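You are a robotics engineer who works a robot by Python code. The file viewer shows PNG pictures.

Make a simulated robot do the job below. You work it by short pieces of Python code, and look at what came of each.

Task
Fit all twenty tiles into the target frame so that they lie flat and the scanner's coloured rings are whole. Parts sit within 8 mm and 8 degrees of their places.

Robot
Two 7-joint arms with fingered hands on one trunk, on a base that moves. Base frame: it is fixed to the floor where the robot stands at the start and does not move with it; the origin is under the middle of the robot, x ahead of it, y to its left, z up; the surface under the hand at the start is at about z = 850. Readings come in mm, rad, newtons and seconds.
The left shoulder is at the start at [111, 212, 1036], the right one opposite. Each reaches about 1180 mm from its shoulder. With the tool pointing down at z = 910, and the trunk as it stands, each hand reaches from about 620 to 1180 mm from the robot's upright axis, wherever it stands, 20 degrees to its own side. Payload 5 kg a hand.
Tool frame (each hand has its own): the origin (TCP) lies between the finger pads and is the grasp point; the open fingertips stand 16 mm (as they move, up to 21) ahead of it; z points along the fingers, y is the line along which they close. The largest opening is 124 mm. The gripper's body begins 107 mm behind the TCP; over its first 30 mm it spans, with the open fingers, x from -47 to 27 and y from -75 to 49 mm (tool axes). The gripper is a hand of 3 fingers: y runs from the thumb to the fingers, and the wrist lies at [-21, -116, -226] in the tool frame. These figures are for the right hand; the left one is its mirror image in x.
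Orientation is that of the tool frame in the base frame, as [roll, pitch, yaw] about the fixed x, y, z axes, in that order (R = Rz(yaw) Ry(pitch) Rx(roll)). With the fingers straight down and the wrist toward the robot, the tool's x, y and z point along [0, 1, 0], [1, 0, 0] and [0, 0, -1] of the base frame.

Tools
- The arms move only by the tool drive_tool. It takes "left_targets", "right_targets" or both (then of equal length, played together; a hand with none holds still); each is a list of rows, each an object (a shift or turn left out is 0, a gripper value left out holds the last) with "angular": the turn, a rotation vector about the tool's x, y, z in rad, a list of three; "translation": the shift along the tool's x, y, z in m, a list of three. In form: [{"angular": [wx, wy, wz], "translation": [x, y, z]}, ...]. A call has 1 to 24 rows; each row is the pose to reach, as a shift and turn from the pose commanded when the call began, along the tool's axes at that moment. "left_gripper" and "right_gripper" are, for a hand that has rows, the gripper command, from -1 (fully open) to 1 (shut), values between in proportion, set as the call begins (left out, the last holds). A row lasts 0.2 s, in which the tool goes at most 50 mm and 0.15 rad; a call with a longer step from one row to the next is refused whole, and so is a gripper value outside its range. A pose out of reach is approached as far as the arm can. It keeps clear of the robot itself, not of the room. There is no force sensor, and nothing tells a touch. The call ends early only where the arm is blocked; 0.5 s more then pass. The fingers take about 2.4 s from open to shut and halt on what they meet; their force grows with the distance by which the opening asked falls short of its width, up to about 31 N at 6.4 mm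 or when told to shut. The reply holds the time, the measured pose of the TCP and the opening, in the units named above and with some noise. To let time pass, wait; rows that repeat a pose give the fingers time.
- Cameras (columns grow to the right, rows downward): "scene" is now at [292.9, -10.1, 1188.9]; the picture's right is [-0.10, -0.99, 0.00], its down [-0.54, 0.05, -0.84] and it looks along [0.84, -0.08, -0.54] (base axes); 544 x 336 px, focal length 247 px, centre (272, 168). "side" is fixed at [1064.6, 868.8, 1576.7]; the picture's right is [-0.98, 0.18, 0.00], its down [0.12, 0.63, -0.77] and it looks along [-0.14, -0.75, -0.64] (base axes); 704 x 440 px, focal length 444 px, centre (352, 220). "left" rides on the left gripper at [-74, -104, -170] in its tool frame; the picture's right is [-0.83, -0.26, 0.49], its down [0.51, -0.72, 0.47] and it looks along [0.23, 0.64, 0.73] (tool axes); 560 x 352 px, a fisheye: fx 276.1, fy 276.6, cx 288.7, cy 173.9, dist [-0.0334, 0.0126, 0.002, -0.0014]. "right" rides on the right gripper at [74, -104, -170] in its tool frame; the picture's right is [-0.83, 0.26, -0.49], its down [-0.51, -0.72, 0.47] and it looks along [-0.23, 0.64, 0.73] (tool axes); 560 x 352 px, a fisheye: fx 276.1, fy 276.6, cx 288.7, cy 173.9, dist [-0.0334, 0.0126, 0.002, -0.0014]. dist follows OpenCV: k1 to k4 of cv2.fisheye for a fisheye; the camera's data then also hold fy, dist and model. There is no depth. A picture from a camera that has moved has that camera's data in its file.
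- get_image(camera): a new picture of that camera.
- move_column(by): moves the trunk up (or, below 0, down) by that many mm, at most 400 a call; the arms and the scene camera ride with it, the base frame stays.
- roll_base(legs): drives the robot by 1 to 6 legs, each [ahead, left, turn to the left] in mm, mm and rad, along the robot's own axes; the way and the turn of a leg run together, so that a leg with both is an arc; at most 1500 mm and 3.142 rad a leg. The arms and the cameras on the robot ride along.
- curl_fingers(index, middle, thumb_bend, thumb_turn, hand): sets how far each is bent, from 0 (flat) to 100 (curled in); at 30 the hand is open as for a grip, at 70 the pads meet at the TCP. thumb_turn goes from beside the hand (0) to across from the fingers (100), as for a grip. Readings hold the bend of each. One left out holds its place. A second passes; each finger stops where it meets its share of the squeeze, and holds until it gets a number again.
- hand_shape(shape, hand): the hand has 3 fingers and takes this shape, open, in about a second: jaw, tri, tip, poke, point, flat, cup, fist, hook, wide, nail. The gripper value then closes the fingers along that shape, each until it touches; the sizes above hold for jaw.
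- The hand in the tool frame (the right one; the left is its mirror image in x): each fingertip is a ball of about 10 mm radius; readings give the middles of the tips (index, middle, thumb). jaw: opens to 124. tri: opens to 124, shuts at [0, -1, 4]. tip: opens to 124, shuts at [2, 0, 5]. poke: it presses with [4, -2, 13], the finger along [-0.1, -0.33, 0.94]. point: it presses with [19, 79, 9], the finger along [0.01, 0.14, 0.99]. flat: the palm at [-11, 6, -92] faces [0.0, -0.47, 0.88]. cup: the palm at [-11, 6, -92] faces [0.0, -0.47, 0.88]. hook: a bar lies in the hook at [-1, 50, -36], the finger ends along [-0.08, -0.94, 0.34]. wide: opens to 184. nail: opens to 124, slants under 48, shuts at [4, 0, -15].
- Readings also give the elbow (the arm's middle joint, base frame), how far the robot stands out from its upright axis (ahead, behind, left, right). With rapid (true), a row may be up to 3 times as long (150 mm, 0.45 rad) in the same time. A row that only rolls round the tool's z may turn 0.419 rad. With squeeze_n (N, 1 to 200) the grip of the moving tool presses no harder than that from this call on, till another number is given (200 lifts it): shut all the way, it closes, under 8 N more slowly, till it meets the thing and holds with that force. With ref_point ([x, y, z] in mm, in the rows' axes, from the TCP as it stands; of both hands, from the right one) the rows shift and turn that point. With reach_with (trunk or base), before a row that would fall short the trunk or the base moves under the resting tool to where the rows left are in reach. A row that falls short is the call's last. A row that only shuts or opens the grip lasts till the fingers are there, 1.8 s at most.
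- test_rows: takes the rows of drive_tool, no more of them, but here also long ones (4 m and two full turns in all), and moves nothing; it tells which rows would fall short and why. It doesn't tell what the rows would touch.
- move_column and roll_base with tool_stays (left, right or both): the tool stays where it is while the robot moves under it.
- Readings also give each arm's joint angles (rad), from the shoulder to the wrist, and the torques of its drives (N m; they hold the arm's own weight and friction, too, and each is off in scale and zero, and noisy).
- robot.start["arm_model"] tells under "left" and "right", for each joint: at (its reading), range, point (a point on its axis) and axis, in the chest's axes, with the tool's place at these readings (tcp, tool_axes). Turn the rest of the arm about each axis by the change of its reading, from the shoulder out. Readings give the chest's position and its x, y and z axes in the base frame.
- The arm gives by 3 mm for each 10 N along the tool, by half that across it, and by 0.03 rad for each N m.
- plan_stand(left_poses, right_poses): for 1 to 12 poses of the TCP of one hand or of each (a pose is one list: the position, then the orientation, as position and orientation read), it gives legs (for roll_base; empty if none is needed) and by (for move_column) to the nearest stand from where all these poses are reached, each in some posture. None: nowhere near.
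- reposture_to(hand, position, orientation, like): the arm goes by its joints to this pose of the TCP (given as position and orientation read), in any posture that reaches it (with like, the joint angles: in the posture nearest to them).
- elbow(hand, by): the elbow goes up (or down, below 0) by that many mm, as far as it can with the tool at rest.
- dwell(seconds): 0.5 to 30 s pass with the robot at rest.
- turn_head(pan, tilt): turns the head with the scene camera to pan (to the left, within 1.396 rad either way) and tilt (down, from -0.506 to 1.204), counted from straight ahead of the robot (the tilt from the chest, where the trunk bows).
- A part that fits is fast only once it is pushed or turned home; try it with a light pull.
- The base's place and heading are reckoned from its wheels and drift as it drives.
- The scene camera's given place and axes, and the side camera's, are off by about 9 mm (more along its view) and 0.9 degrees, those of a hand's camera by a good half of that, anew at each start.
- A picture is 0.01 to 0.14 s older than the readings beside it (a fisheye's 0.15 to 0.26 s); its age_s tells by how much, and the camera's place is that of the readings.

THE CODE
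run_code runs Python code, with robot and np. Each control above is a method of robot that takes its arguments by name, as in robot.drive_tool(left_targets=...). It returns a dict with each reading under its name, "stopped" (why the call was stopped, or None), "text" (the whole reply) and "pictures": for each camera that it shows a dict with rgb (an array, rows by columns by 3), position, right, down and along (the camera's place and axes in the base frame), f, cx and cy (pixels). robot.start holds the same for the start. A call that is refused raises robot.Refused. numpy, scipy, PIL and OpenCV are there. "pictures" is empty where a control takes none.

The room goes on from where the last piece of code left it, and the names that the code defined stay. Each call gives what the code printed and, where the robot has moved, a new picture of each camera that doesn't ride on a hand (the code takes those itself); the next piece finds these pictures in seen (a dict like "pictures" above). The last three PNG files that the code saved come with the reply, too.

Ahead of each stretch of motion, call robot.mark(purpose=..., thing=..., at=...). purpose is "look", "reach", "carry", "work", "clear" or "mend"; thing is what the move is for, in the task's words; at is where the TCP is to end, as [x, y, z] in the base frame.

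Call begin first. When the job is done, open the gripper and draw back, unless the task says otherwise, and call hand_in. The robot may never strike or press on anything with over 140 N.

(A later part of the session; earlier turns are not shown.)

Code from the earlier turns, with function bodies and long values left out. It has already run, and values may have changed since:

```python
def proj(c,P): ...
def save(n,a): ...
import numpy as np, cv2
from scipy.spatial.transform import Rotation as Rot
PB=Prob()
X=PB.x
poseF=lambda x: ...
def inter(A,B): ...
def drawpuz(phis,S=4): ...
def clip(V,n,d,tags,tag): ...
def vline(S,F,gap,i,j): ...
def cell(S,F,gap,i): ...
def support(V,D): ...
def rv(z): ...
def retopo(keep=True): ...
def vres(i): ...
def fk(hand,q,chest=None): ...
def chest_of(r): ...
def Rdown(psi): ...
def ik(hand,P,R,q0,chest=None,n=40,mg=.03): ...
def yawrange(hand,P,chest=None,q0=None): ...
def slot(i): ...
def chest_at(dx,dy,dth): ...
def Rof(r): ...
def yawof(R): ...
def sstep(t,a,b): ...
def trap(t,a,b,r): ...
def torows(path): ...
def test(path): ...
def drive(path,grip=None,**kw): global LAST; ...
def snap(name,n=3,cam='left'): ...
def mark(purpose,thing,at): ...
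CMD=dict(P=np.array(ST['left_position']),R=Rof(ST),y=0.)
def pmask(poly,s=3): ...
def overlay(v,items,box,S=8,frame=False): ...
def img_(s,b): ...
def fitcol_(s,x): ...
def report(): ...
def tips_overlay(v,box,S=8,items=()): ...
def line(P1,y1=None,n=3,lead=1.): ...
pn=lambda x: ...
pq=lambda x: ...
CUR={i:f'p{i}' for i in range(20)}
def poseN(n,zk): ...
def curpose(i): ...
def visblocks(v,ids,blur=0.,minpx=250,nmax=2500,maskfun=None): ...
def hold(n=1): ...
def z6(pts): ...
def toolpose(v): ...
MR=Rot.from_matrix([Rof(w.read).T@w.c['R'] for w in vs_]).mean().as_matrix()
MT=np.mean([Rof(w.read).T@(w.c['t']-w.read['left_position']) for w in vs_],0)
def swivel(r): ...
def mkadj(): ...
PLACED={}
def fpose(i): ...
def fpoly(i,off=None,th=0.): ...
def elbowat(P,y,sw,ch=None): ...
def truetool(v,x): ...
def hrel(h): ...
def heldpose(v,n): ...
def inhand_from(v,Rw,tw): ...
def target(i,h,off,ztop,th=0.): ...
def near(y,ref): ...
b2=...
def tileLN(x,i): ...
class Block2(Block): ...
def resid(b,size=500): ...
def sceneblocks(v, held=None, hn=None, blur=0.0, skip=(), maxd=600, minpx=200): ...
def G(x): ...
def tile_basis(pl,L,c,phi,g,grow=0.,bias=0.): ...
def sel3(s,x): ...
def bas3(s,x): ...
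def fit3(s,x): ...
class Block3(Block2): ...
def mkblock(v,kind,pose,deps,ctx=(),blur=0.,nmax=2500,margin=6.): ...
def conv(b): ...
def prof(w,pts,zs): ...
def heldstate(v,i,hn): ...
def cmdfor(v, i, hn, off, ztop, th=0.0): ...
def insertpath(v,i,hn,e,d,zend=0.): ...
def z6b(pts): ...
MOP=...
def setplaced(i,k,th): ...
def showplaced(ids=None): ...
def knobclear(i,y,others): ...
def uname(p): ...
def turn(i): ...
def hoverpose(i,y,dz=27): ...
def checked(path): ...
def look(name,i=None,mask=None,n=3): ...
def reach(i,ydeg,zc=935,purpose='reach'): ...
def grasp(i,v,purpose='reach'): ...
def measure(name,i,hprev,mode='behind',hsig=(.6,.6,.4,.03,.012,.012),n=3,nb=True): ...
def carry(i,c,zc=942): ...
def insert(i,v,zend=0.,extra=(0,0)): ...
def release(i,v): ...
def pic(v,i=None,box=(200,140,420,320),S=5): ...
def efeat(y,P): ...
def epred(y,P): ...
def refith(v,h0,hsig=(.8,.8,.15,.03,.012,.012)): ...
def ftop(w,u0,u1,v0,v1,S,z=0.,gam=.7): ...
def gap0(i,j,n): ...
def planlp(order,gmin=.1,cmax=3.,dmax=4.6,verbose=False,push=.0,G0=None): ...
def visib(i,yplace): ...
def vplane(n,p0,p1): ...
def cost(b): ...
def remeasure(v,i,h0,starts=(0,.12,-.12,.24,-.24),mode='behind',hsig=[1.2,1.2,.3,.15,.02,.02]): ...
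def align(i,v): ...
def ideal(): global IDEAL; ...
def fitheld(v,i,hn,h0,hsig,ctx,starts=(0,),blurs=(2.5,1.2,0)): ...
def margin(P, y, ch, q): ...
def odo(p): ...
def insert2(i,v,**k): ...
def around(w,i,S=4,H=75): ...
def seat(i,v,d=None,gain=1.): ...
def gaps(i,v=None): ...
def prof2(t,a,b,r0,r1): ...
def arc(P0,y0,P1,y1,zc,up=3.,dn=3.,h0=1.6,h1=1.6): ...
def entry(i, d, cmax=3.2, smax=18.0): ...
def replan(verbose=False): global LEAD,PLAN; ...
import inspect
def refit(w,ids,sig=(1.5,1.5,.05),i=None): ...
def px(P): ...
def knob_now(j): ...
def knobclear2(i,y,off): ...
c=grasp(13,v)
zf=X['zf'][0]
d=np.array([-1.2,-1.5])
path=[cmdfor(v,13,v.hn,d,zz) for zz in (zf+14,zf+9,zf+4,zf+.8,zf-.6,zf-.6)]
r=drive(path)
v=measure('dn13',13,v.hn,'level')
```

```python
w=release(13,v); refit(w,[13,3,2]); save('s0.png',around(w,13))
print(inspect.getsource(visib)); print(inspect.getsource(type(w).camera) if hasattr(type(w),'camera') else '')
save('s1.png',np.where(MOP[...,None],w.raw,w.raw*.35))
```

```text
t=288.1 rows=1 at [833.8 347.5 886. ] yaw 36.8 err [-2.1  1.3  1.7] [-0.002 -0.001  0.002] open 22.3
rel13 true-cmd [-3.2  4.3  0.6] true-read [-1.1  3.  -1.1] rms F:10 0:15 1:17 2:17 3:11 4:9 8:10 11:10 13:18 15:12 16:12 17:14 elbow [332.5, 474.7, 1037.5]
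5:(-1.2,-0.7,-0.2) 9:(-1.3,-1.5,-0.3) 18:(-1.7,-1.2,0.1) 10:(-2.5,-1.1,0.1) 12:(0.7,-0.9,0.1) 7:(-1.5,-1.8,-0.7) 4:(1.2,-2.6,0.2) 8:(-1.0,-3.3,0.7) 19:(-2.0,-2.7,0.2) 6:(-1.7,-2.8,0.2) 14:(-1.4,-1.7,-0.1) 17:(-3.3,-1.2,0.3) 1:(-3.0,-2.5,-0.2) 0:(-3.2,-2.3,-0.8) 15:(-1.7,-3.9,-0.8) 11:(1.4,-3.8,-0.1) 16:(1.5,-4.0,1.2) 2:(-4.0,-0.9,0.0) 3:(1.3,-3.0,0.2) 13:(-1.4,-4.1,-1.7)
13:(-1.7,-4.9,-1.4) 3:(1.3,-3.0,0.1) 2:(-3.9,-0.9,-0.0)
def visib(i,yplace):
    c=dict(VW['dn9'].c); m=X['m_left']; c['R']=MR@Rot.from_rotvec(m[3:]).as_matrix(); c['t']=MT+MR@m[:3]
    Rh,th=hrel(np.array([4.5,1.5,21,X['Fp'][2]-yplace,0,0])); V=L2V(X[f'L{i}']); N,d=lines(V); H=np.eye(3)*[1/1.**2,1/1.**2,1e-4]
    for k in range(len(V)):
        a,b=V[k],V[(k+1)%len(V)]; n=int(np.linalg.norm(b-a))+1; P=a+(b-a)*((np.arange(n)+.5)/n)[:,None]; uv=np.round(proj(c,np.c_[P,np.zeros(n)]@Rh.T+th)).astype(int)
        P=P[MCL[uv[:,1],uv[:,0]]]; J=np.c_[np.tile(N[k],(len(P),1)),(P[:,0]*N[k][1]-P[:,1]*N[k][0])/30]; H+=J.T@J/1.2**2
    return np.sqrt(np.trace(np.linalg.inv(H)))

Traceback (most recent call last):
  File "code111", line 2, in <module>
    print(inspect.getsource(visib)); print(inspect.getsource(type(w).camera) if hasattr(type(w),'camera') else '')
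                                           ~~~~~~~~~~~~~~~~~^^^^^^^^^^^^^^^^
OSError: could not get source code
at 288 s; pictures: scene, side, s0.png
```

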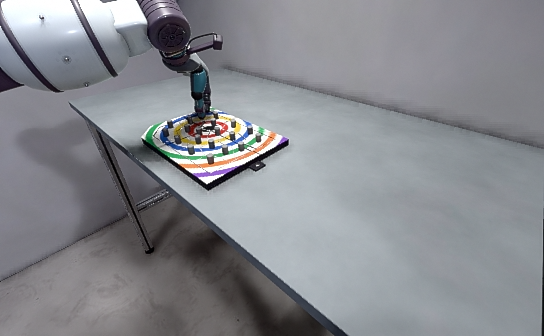

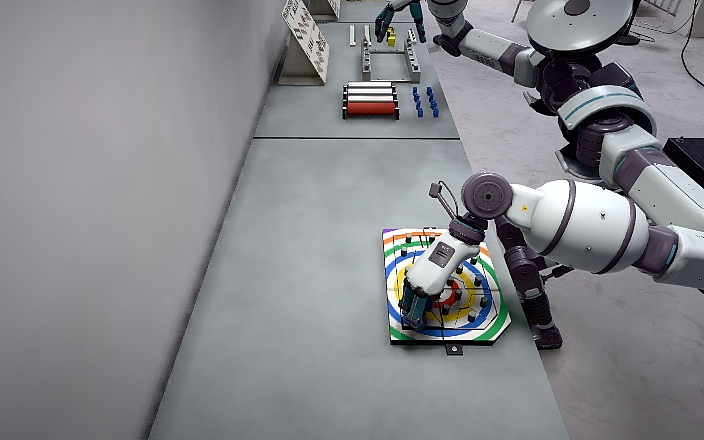

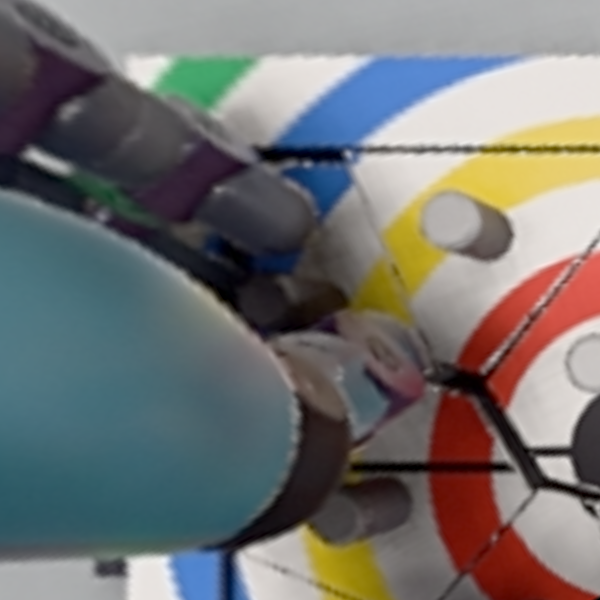

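```python
c0=dict(w.c); m=X['m_left']; c0['R']=MR@Rot.from_rotvec(m[3:]).as_matrix(); c0['t']=MT+MR@m[:3]
RF,tF=poseF(X); pts=np.vstack([np.c_[fpoly(j),np.zeros(len(fpoly(j)))] for j in PLACED])@RF.T+tF
res=[]
for yd in (0,10,20,37):
  for x in range(640,860,20):
    for y_ in range(340,520,20):
      for z in (960,980,1000,1030):
        P=np.array([x,y_,z],float); q=(pts-P)@Rdown(np.radians(yd)); uv=np.round(proj(c0,q)).astype(int)
        ok=(uv[:,0]>5)&(uv[:,0]<555)&(uv[:,1]>5)&(uv[:,1]<347); ok[ok]&=MOP[uv[ok,1],uv[ok,0]]
        res.append((round(ok.mean(),2),round(np.linalg.norm(q-c0['t'],axis=1).mean()),yd,x,y_,z))
res.sort(key=lambda r:(-r[0],r[1])); print(res[:25])
save('s1.png',np.where(MOP[...,None],w.raw,w.raw*.35))
```

```text
[(np.float64(1.0), 303, 10, 740, 340, 960), (np.float64(1.0), 314, 37, 660, 360, 960), (np.float64(1.0), 316, 20, 740, 360, 980), (np.float64(1.0), 317, 20, 740, 340, 980), (np.float64(1.0), 321, 10, 740, 360, 980), (np.float64(1.0), 323, 37, 640, 360, 960), (np.float64(1.0), 324, 37, 640, 340, 960), (np.float64(1.0), 324, 37, 680, 360, 980), (np.float64(1.0), 329, 10, 680, 380, 960), (np.float64(1.0), 329, 20, 700, 380, 980), (np.float64(1.0), 330, 20, 660, 380, 960), (np.float64(1.0), 330, 20, 760, 360, 1000), (np.float64(1.0), 331, 20, 760, 380, 1000), (np.float64(1.0), 332, 37, 660, 360, 980), (np.float64(1.0), 334, 10, 760, 360, 1000), (np.float64(1.0), 335, 20, 740, 340, 1000), (np.float64(1.0), 335, 20, 740, 360, 1000), (np.float64(1.0), 335, 20, 740, 380, 1000), (np.float64(1.0), 337, 0, 720, 380, 980), (np.float64(1.0), 337, 10, 700, 380, 980), (np.float64(1.0), 337, 20, 680, 360, 980), (np.float64(1.0), 337, 20, 680, 380, 980), (np.float64(1.0), 337, 37, 700, 360, 1000), (np.float64(1.0), 339, 0, 760, 360, 1000), (np.float64(1.0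), 339, 10, 740, 360, 1000)]
at 288 s; pictures: s1.png
```

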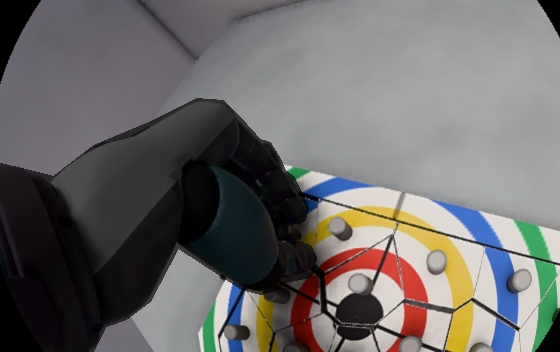

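```python
P1=np.array([735,372,995.]); y1=np.radians(15); P0=CMD['P'].copy(); y0=CMD['y']
t=np.arange(1,9.); hz=sstep(t,0,6); hx=sstep(t,1.8,8)
path=[(np.r_[P0[:2]+(P1-P0)[:2]*a,P0[2]+(P1[2]-P0[2])*b],y0+(y1-y0)*a) for a,b in zip(hx,hz)]; path+=[path[-1]]*2
print([p.round(0) for p,_ in path]); checked(path); mark('clear','draw back from the finished frame',P1); drive(path)
w=look('fin',None,n=5); refit(w,list(PLACED),sig=(1.5,1.5,.03)); save('s0.png',ftop(w,-150,110,-205,135,3)); save('s1.png',cv2.resize(w.raw,None,fx=2,fy=2,interpolation=cv2.INTER_CUBIC))
```

```text
[array([834., 347., 894.]), array([834., 348., 914.]), array([824., 350., 940.]), array([805., 355., 967.]), array([782., 360., 987.]), array([759., 366., 995.]), array([742., 370., 995.]), array([735., 372., 995.]), array([735., 372., 995.]), array([735., 372., 995.])]
t=290.2 rows=10 at [735. 372. 995.] yaw 15.0 err [-2.3  1.4  1.3] [ 0.001  0.001 -0.003] open 21.5
fin true-cmd [-2.9  5.4  1.2] true-read [-0.5  4.  -0.1] rms F:10 0:12 1:11 2:10 3:10 4:10 5:10 6:10 7:11 8:12 9:10 10:10 11:10 12:10 13:11 14:10 15:11 16:12 17:11 18:10 19:11 elbow [230.1, 477.4, 1040.6]
5:(-1.2,-0.6,0.1) 9:(-1.4,-1.7,-0.1) 18:(-1.6,-1.3,0.3) 10:(-2.7,-1.1,-0.1) 12:(0.6,-0.9,0.4) 7:(-1.9,-1.8,-0.8) 4:(1.4,-2.4,0.0) 8:(-0.6,-2.8,0.5) 19:(-2.2,-2.9,0.1) 6:(-1.5,-2.8,0.2) 14:(-1.3,-1.8,-0.5) 17:(-3.1,-1.2,0.3) 1:(-2.7,-2.3,-0.2) 0:(-2.9,-2.2,-0.4) 15:(-1.6,-3.8,-0.7) 11:(1.7,-3.7,0.1) 16:(1.5,-3.8,1.1) 2:(-4.0,-0.9,0.2) 3:(1.5,-3.1,0.1) 13:(-1.8,-5.5,-0.1)
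at 290 s; pictures: scene, side, s0.png, s1.png
```

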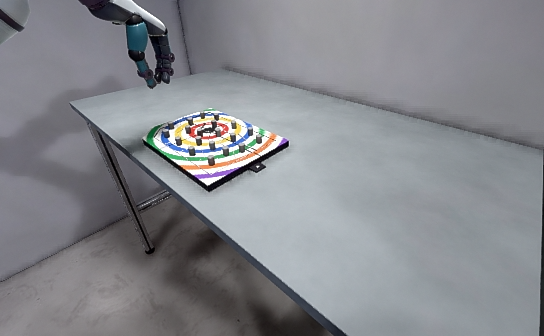

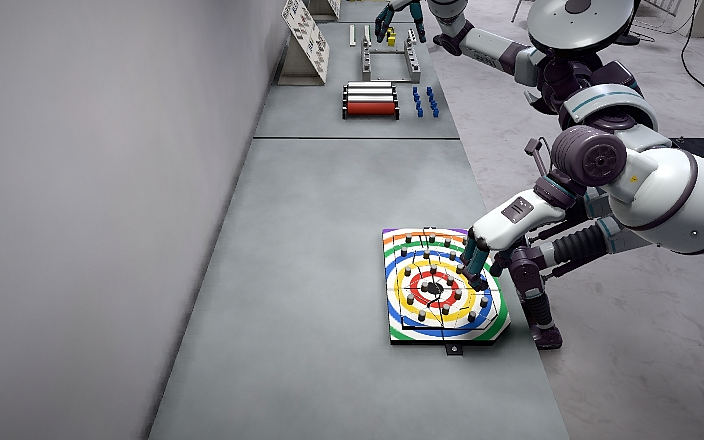

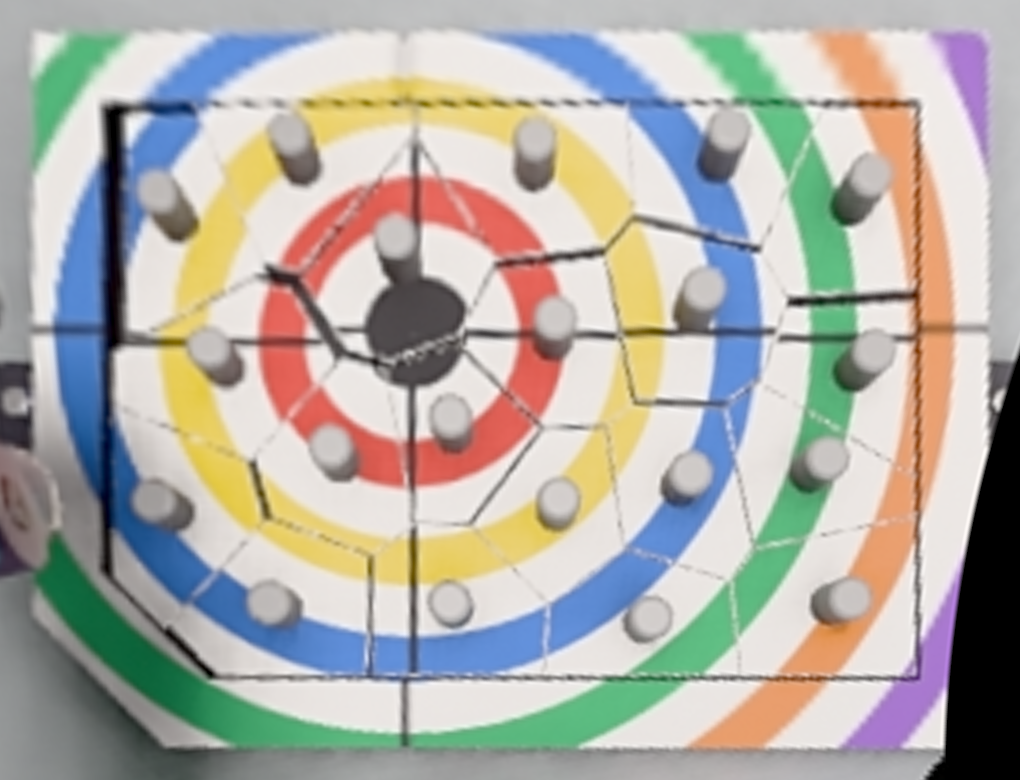

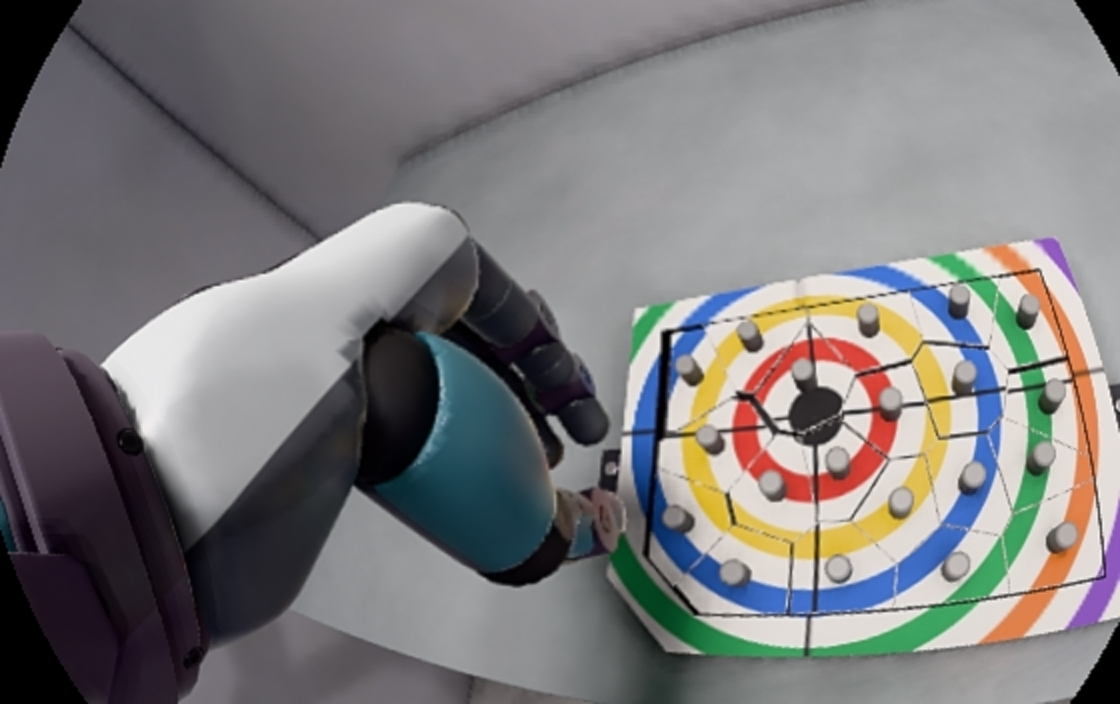

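```python
P2=np.array([650,420,1060.]); path=line(P2,np.radians(15),6); path+=[path[-1]]*2
checked(path); mark('clear','hand clear of the frame',P2); r=drive(path,grip=-1); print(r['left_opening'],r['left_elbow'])
ws=snap('fin_side',6,'side'); wc=snap('fin_scene',6,'scene'); wl=snap('fin_left',4)
save('s0.png',cv2.resize(ws.raw[210:365,365:530],None,fx=6,fy=6,interpolation=cv2.INTER_CUBIC))
save('s1.png',cv2.resize(wc.raw[95:200,130:300],None,fx=6,fy=6,interpolation=cv2.INTER_CUBIC))
save('s2.png',cv2.resize(wl.raw,None,fx=2,fy=2,interpolation=cv2.INTER_CUBIC))
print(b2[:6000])
```

```text
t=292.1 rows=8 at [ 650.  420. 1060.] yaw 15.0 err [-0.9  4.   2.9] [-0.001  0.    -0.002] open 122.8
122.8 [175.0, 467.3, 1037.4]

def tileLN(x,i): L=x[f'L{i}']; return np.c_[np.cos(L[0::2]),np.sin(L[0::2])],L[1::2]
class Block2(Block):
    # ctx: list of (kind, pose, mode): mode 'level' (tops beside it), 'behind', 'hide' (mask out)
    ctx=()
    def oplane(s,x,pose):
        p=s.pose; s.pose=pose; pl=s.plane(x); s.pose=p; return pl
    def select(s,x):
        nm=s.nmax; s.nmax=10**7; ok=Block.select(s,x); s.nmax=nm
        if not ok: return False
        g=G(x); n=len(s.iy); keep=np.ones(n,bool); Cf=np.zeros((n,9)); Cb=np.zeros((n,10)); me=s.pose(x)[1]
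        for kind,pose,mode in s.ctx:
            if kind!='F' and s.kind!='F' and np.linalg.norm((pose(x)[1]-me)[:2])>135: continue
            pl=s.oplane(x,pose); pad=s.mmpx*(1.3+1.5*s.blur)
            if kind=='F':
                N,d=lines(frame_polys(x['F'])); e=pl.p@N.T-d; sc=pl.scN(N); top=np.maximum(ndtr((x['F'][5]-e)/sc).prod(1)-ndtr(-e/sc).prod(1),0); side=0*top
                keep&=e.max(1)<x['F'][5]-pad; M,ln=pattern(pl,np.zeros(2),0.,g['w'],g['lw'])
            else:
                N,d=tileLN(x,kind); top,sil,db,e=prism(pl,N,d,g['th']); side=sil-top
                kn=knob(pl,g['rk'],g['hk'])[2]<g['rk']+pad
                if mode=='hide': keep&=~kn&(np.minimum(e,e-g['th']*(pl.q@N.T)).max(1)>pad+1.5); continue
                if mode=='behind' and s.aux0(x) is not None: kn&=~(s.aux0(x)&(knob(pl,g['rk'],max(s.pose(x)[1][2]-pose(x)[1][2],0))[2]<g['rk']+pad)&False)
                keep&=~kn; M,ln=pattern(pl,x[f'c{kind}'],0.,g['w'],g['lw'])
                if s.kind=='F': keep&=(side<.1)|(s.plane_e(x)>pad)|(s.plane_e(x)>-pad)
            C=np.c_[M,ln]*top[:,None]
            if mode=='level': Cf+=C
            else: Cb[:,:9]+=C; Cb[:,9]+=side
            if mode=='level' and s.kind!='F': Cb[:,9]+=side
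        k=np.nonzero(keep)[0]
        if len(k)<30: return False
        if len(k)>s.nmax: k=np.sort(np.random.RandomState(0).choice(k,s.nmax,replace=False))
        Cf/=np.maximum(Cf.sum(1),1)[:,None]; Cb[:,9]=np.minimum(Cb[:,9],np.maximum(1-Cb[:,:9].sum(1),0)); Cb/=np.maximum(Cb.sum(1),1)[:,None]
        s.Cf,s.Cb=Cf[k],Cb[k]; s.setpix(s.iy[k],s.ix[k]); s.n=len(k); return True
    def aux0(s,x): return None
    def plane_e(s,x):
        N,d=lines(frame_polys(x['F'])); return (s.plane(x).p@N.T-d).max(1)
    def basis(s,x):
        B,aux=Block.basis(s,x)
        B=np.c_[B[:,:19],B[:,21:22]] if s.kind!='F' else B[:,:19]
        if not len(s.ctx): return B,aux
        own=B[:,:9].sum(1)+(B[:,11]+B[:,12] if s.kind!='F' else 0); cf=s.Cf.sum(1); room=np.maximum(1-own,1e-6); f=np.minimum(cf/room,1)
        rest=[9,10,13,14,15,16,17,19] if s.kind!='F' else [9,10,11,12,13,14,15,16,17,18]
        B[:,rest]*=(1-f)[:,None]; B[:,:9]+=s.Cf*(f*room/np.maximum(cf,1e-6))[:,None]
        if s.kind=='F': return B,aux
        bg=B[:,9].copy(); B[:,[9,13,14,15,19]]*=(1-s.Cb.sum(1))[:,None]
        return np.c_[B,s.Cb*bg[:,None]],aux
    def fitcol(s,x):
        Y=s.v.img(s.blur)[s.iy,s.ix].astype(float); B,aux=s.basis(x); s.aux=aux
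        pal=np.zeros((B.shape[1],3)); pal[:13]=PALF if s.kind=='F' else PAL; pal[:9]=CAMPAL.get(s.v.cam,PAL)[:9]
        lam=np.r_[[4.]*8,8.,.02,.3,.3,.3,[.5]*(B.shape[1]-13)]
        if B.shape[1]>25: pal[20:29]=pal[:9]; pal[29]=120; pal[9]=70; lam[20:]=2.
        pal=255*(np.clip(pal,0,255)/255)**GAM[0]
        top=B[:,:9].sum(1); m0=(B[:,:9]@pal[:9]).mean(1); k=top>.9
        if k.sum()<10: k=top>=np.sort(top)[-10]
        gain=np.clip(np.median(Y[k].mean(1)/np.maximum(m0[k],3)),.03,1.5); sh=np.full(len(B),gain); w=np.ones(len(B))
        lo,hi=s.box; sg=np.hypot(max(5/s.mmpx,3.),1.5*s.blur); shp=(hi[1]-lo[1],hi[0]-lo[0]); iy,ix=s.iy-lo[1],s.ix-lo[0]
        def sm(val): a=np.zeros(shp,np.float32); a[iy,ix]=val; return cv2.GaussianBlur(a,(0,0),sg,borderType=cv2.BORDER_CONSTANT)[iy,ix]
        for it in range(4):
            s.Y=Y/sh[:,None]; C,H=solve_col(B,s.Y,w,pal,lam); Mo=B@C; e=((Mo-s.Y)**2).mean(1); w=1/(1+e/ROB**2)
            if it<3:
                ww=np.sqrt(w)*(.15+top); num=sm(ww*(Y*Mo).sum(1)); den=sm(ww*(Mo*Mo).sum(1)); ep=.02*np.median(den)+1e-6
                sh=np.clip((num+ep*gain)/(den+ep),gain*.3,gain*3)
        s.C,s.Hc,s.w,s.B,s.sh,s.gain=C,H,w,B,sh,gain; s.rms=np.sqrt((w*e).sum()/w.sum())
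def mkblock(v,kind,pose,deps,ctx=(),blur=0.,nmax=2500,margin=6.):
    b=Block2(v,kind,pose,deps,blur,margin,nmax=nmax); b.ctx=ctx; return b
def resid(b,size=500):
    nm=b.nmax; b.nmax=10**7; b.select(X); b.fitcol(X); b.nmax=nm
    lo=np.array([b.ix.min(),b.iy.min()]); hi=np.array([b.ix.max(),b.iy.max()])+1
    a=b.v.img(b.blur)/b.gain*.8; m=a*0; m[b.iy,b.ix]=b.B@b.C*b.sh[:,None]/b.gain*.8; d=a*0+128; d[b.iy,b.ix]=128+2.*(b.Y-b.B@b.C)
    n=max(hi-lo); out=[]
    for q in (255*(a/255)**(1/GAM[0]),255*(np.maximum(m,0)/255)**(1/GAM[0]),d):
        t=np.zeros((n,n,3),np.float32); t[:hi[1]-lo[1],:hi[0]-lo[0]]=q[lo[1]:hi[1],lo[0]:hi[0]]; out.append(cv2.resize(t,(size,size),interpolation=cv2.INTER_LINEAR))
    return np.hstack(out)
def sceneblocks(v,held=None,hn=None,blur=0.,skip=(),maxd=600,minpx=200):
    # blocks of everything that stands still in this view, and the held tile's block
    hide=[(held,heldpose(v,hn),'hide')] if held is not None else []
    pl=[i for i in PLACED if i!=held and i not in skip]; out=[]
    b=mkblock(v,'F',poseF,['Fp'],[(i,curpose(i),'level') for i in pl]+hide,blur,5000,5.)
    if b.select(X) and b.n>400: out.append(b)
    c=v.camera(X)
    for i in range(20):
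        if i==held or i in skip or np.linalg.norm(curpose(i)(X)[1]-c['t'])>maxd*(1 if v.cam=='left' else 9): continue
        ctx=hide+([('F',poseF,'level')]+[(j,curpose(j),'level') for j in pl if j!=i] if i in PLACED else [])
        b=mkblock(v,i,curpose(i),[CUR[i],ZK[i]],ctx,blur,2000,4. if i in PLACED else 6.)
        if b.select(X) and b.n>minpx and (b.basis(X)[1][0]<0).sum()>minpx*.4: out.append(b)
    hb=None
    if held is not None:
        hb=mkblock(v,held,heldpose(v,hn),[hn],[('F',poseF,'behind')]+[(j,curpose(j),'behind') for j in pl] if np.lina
at 292 s; pictures: scene, side, s0.png, s1.png, s2.png
```

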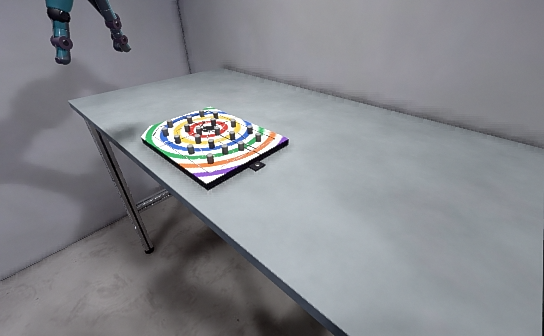

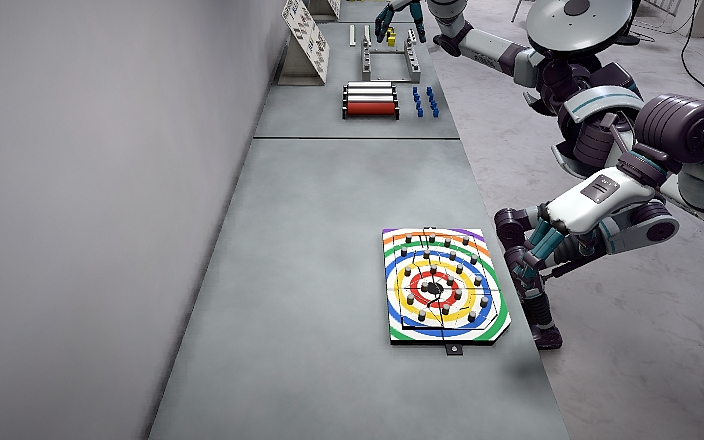

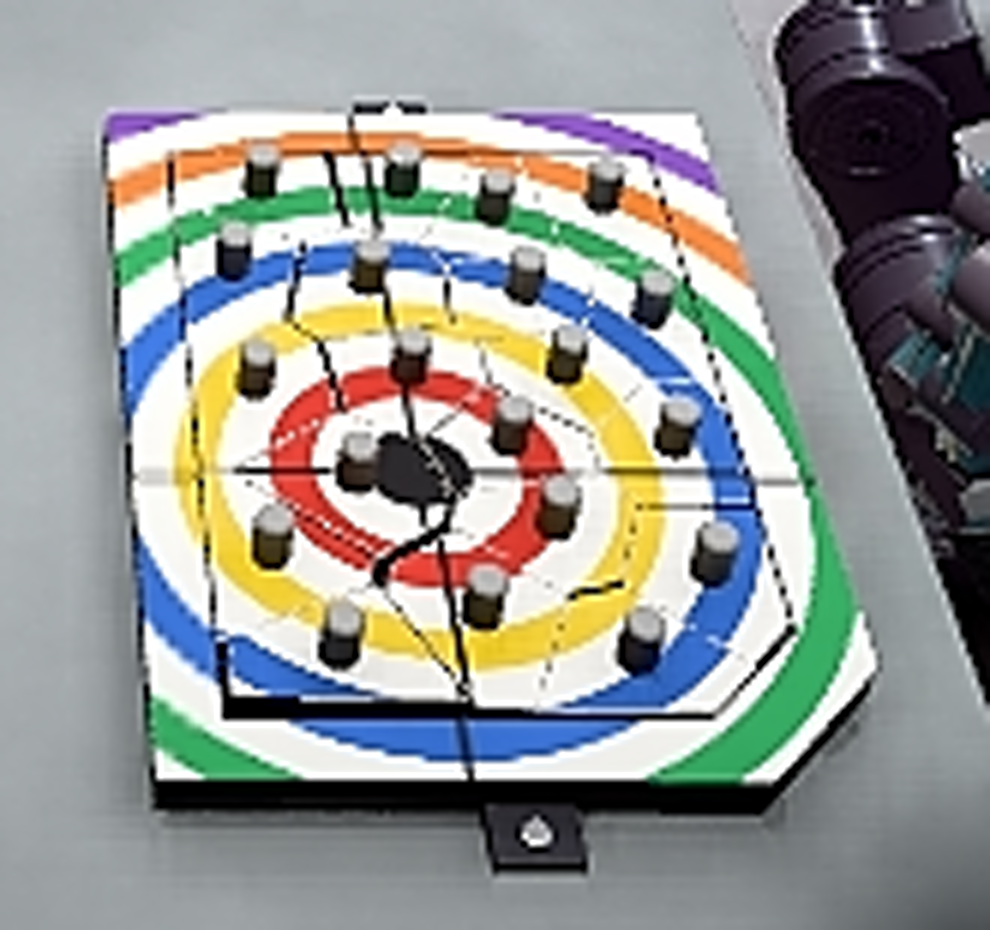

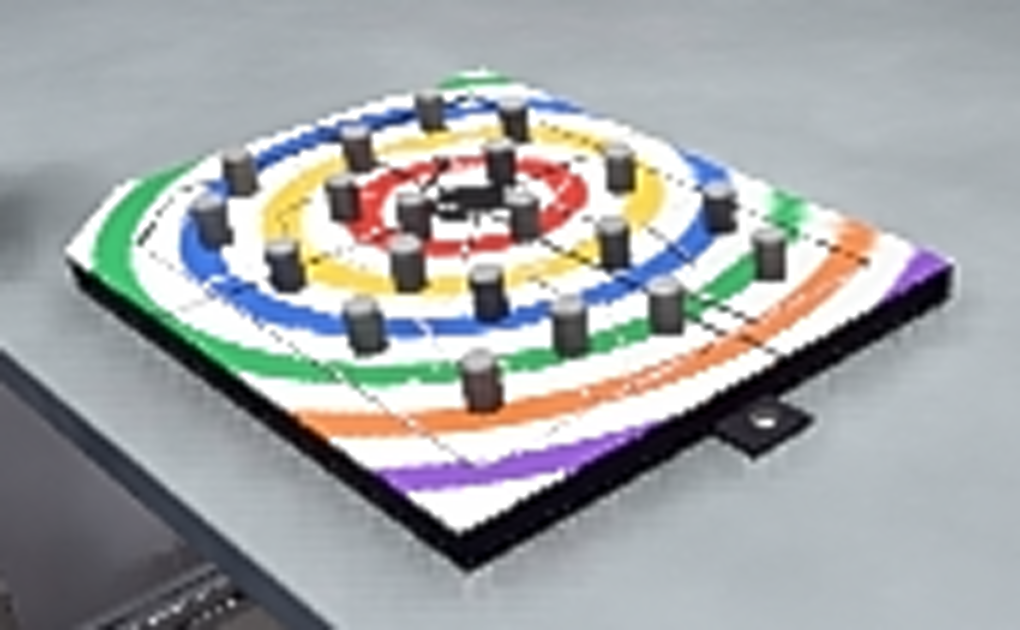

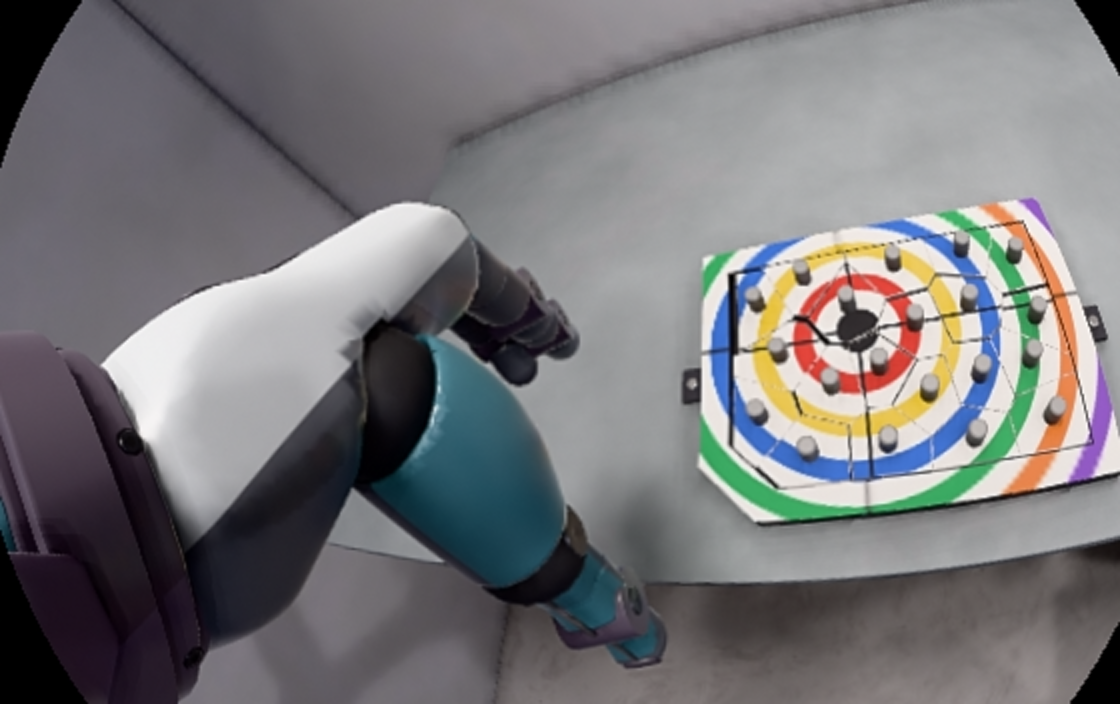

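```python
old={j:X[CUR[j]].copy() for j in PLACED}; Fp0=X['Fp'].copy(); offs={j:(fpose(j)[0]+X[f'c{j}'],np.degrees(fpose(j)[1])) for j in PLACED}
print('max offset',max((round(float(np.linalg.norm(o)),1),j) for j,(o,a) in offs.items()),'max yaw',max((round(abs(float(a)),1),j) for j,(o,a) in offs.items()))
try:
    PB.prior['Fp']=(X['Fp'].copy(),np.array([5,5,.02]))
    for bl in (1.5,0):
        sb=sceneblocks(ws,blur=bl,minpx=60)[0]; PB.solve([b for b in sb if b.kind=='F'],['Fp'],5)
    print('frame shift',X['Fp']-Fp0)
    for j in PLACED: X[CUR[j]][:2]+=(X['Fp']-Fp0)[:2]; PB.prior[CUR[j]]=(X[CUR[j]].copy(),np.array([4,4,.05]))
    for bl in (1.,0,0):
        sb=[b for b in sceneblocks(ws,blur=bl,minpx=60)[0] if b.kind!='F']; PB.solve(sb,[CUR[b.kind] for b in sb],4)
    for b in sb:
        j=b.kind; o=fpose(j)[0]+X[f'c{j}']; print(j,'side',o.round(1),round(np.degrees(fpose(j)[1]),1),'diff to hand view',(o-offs[j][0]).round(1),'rms',round(b.rms))
finally:
    X['Fp'][:]=Fp0
    for j in PLACED: X[CUR[j]][:]=old[j]
```

```text
max offset (5.8, 13) max yaw (1.1, 16)
Traceback (most recent call last):
  File "code115", line 6, in <module>
    sb=sceneblocks(ws,blur=bl,minpx=60)[0]; PB.solve([b for b in sb if b.kind=='F'],['Fp'],5)
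                                            ~~~~~~~~^^^^^^^^^^^^^^^^^^^^^^^^^^^^^^^^^^^^^^^^^
IndexError: index 3 is out of bounds for axis 0 with size 3
at 292 s; pictures: none, as the robot has not moved
```

```python
S=2; box=(-140,100,-195,125)
A=ftop(w,*box,S,gam=1.).astype(np.float32); B=ftop(ws,*box,S,gam=1.).astype(np.float32)
def chroma(I):
    I=np.maximum(I,1); c=I/I.sum(2,keepdims=True); return np.dstack([c[...,0]-c[...,2],c[...,1]-(c[...,0]+c[...,2])/2]).astype(np.float32)
def px(P): return np.c_[(box[3]-P[:,1])*S,(box[1]-P[:,0])*S]
RF,tF=poseF(X); kn=np.zeros(A.shape[:2],np.uint8)
for vw in (w,ws):
    ct=RF.T@(vw.camera(X)['t']-tF)
    for j in PLACED:
        k=fpose(j)[0]; top=ct[:2]+(k-ct[:2])*ct[2]/(ct[2]-18.6); a,b=np.round(px(np.array([k,top]))).astype(int); cv2.line(kn,tuple(map(int,a)),tuple(map(int,b)),1,20*S)
CA=cv2.GaussianBlur(chroma(A),(0,0),2.6); CB=cv2.GaussianBlur(chroma(B),(0,0),1.5)
from scipy.optimize import least_squares
from scipy.ndimage import map_coordinates
def samp(C,x,y): return np.stack([map_coordinates(C[...,k],[y,x],order=1,mode='nearest') for k in range(2)],1)
def resf(x,y,dx,dy):
    a=samp(CA,x,y); b=np.c_[samp(CB,x+dx,y+dy),np.ones(len(x))]; return (a-b@np.linalg.lstsq(b,a,rcond=None)[0]).ravel()
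yy,xx=np.mgrid[:A.shape[0],:A.shape[1]]; U=box[1]-yy/S; V=box[3]-xx/S
rim=((U>80)|(U<-120)|(V>105)|(V<-176))&(U<96)&(U>-135)&(V<120)&(V>-190)&(V-U<195)&(kn==0)&(A.sum(2)>60)&~((V>105)&(U<-30))
x,y=xx[rim][::3]*1.,yy[rim][::3]*1.
Fe=lambda x,y:np.c_[np.ones(len(x)),(x-320)/300,(y-240)/300]
p=least_squares(lambda p:resf(x,y,Fe(x,y)@p[:3],Fe(x,y)@p[3:]),np.ones(6)*.3,diff_step=None,x_scale=1.,loss='soft_l1',f_scale=.03).x; print('rim',(p/S).round(2))
for j in PLACED:
    m=np.zeros(A.shape[:2],np.uint8); cv2.fillPoly(m,[np.round(px(fpoly(j))).astype(np.int32)],1); m=(cv2.erode(m,np.ones((9,9),np.uint8))>0)&(kn==0)
    x,y=xx[m]*1.,yy[m]*1.; dx,dy=Fe(x,y)@p[:3],Fe(x,y)@p[3:]
    # one unknown: the tile's height, which shifts it along the two lines of sight
    k=fpose(j)[0]; g=[]
    for vw in (w,ws): ct=RF.T@(vw.camera(X)['t']-tF); g.append((k-ct[:2])/ct[2])
    d=g[1]-g[0]; s=least_squares(lambda h:resf(x,y,dx-d[1]*S*h[0],dy-d[0]*S*h[0]),[.2],loss='soft_l1',f_scale=.03)
    print(j,'height over the rim %.1f mm'%s.x[0],len(x))
save('s0.png',np.vstack([A,B]))
```

```text
rim [0.09 0.14 0.02 0.   0.16 0.18]
5 height over the rim -0.1 mm 6529
9 height over the rim 0.1 mm 4376
18 height over the rim 0.0 mm 3360
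10 height over the rim -0.0 mm 3939
12 height over the rim 0.2 mm 5840
7 height over the rim 0.2 mm 4532
4 height over the rim 0.2 mm 4659
8 height over the rim 0.2 mm 5944
19 height over the rim 0.2 mm 3598
6 height over the rim 0.2 mm 5663
14 height over the rim 0.2 mm 5641
17 height over the rim 0.3 mm 5063
1 height over the rim 0.3 mm 4893
0 height over the rim 0.2 mm 3380
15 height over the rim 0.3 mm 4633
11 height over the rim 0.2 mm 6626
16 height over the rim 0.2 mm 5490
2 height over the rim 0.3 mm 5894
3 height over the rim 0.2 mm 4992
13 height over the rim 0.2 mm 4659
at 292 s; pictures: s0.png
```

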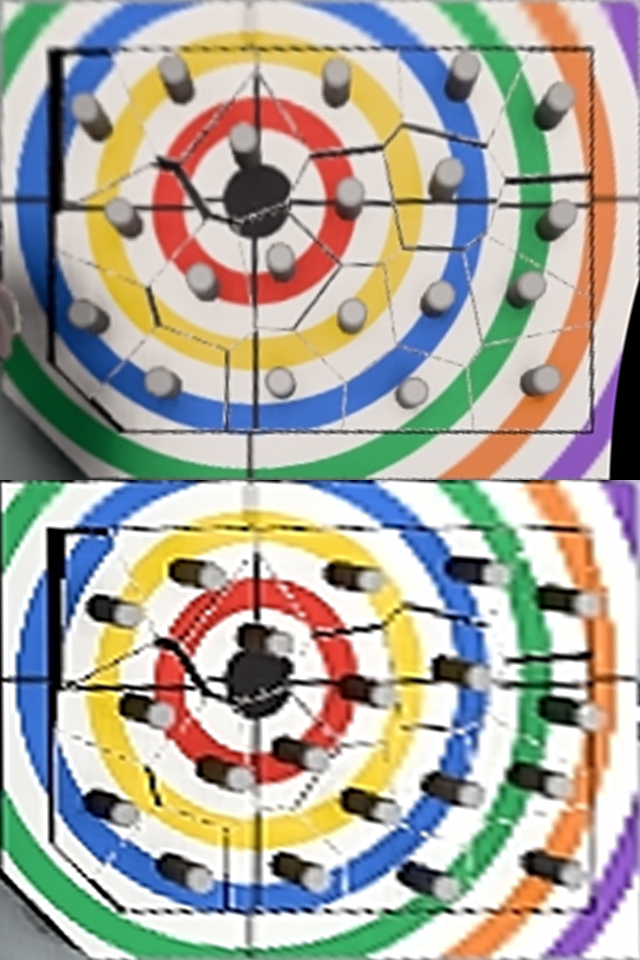

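Request:
hand_in()

```text
Handed in.
```

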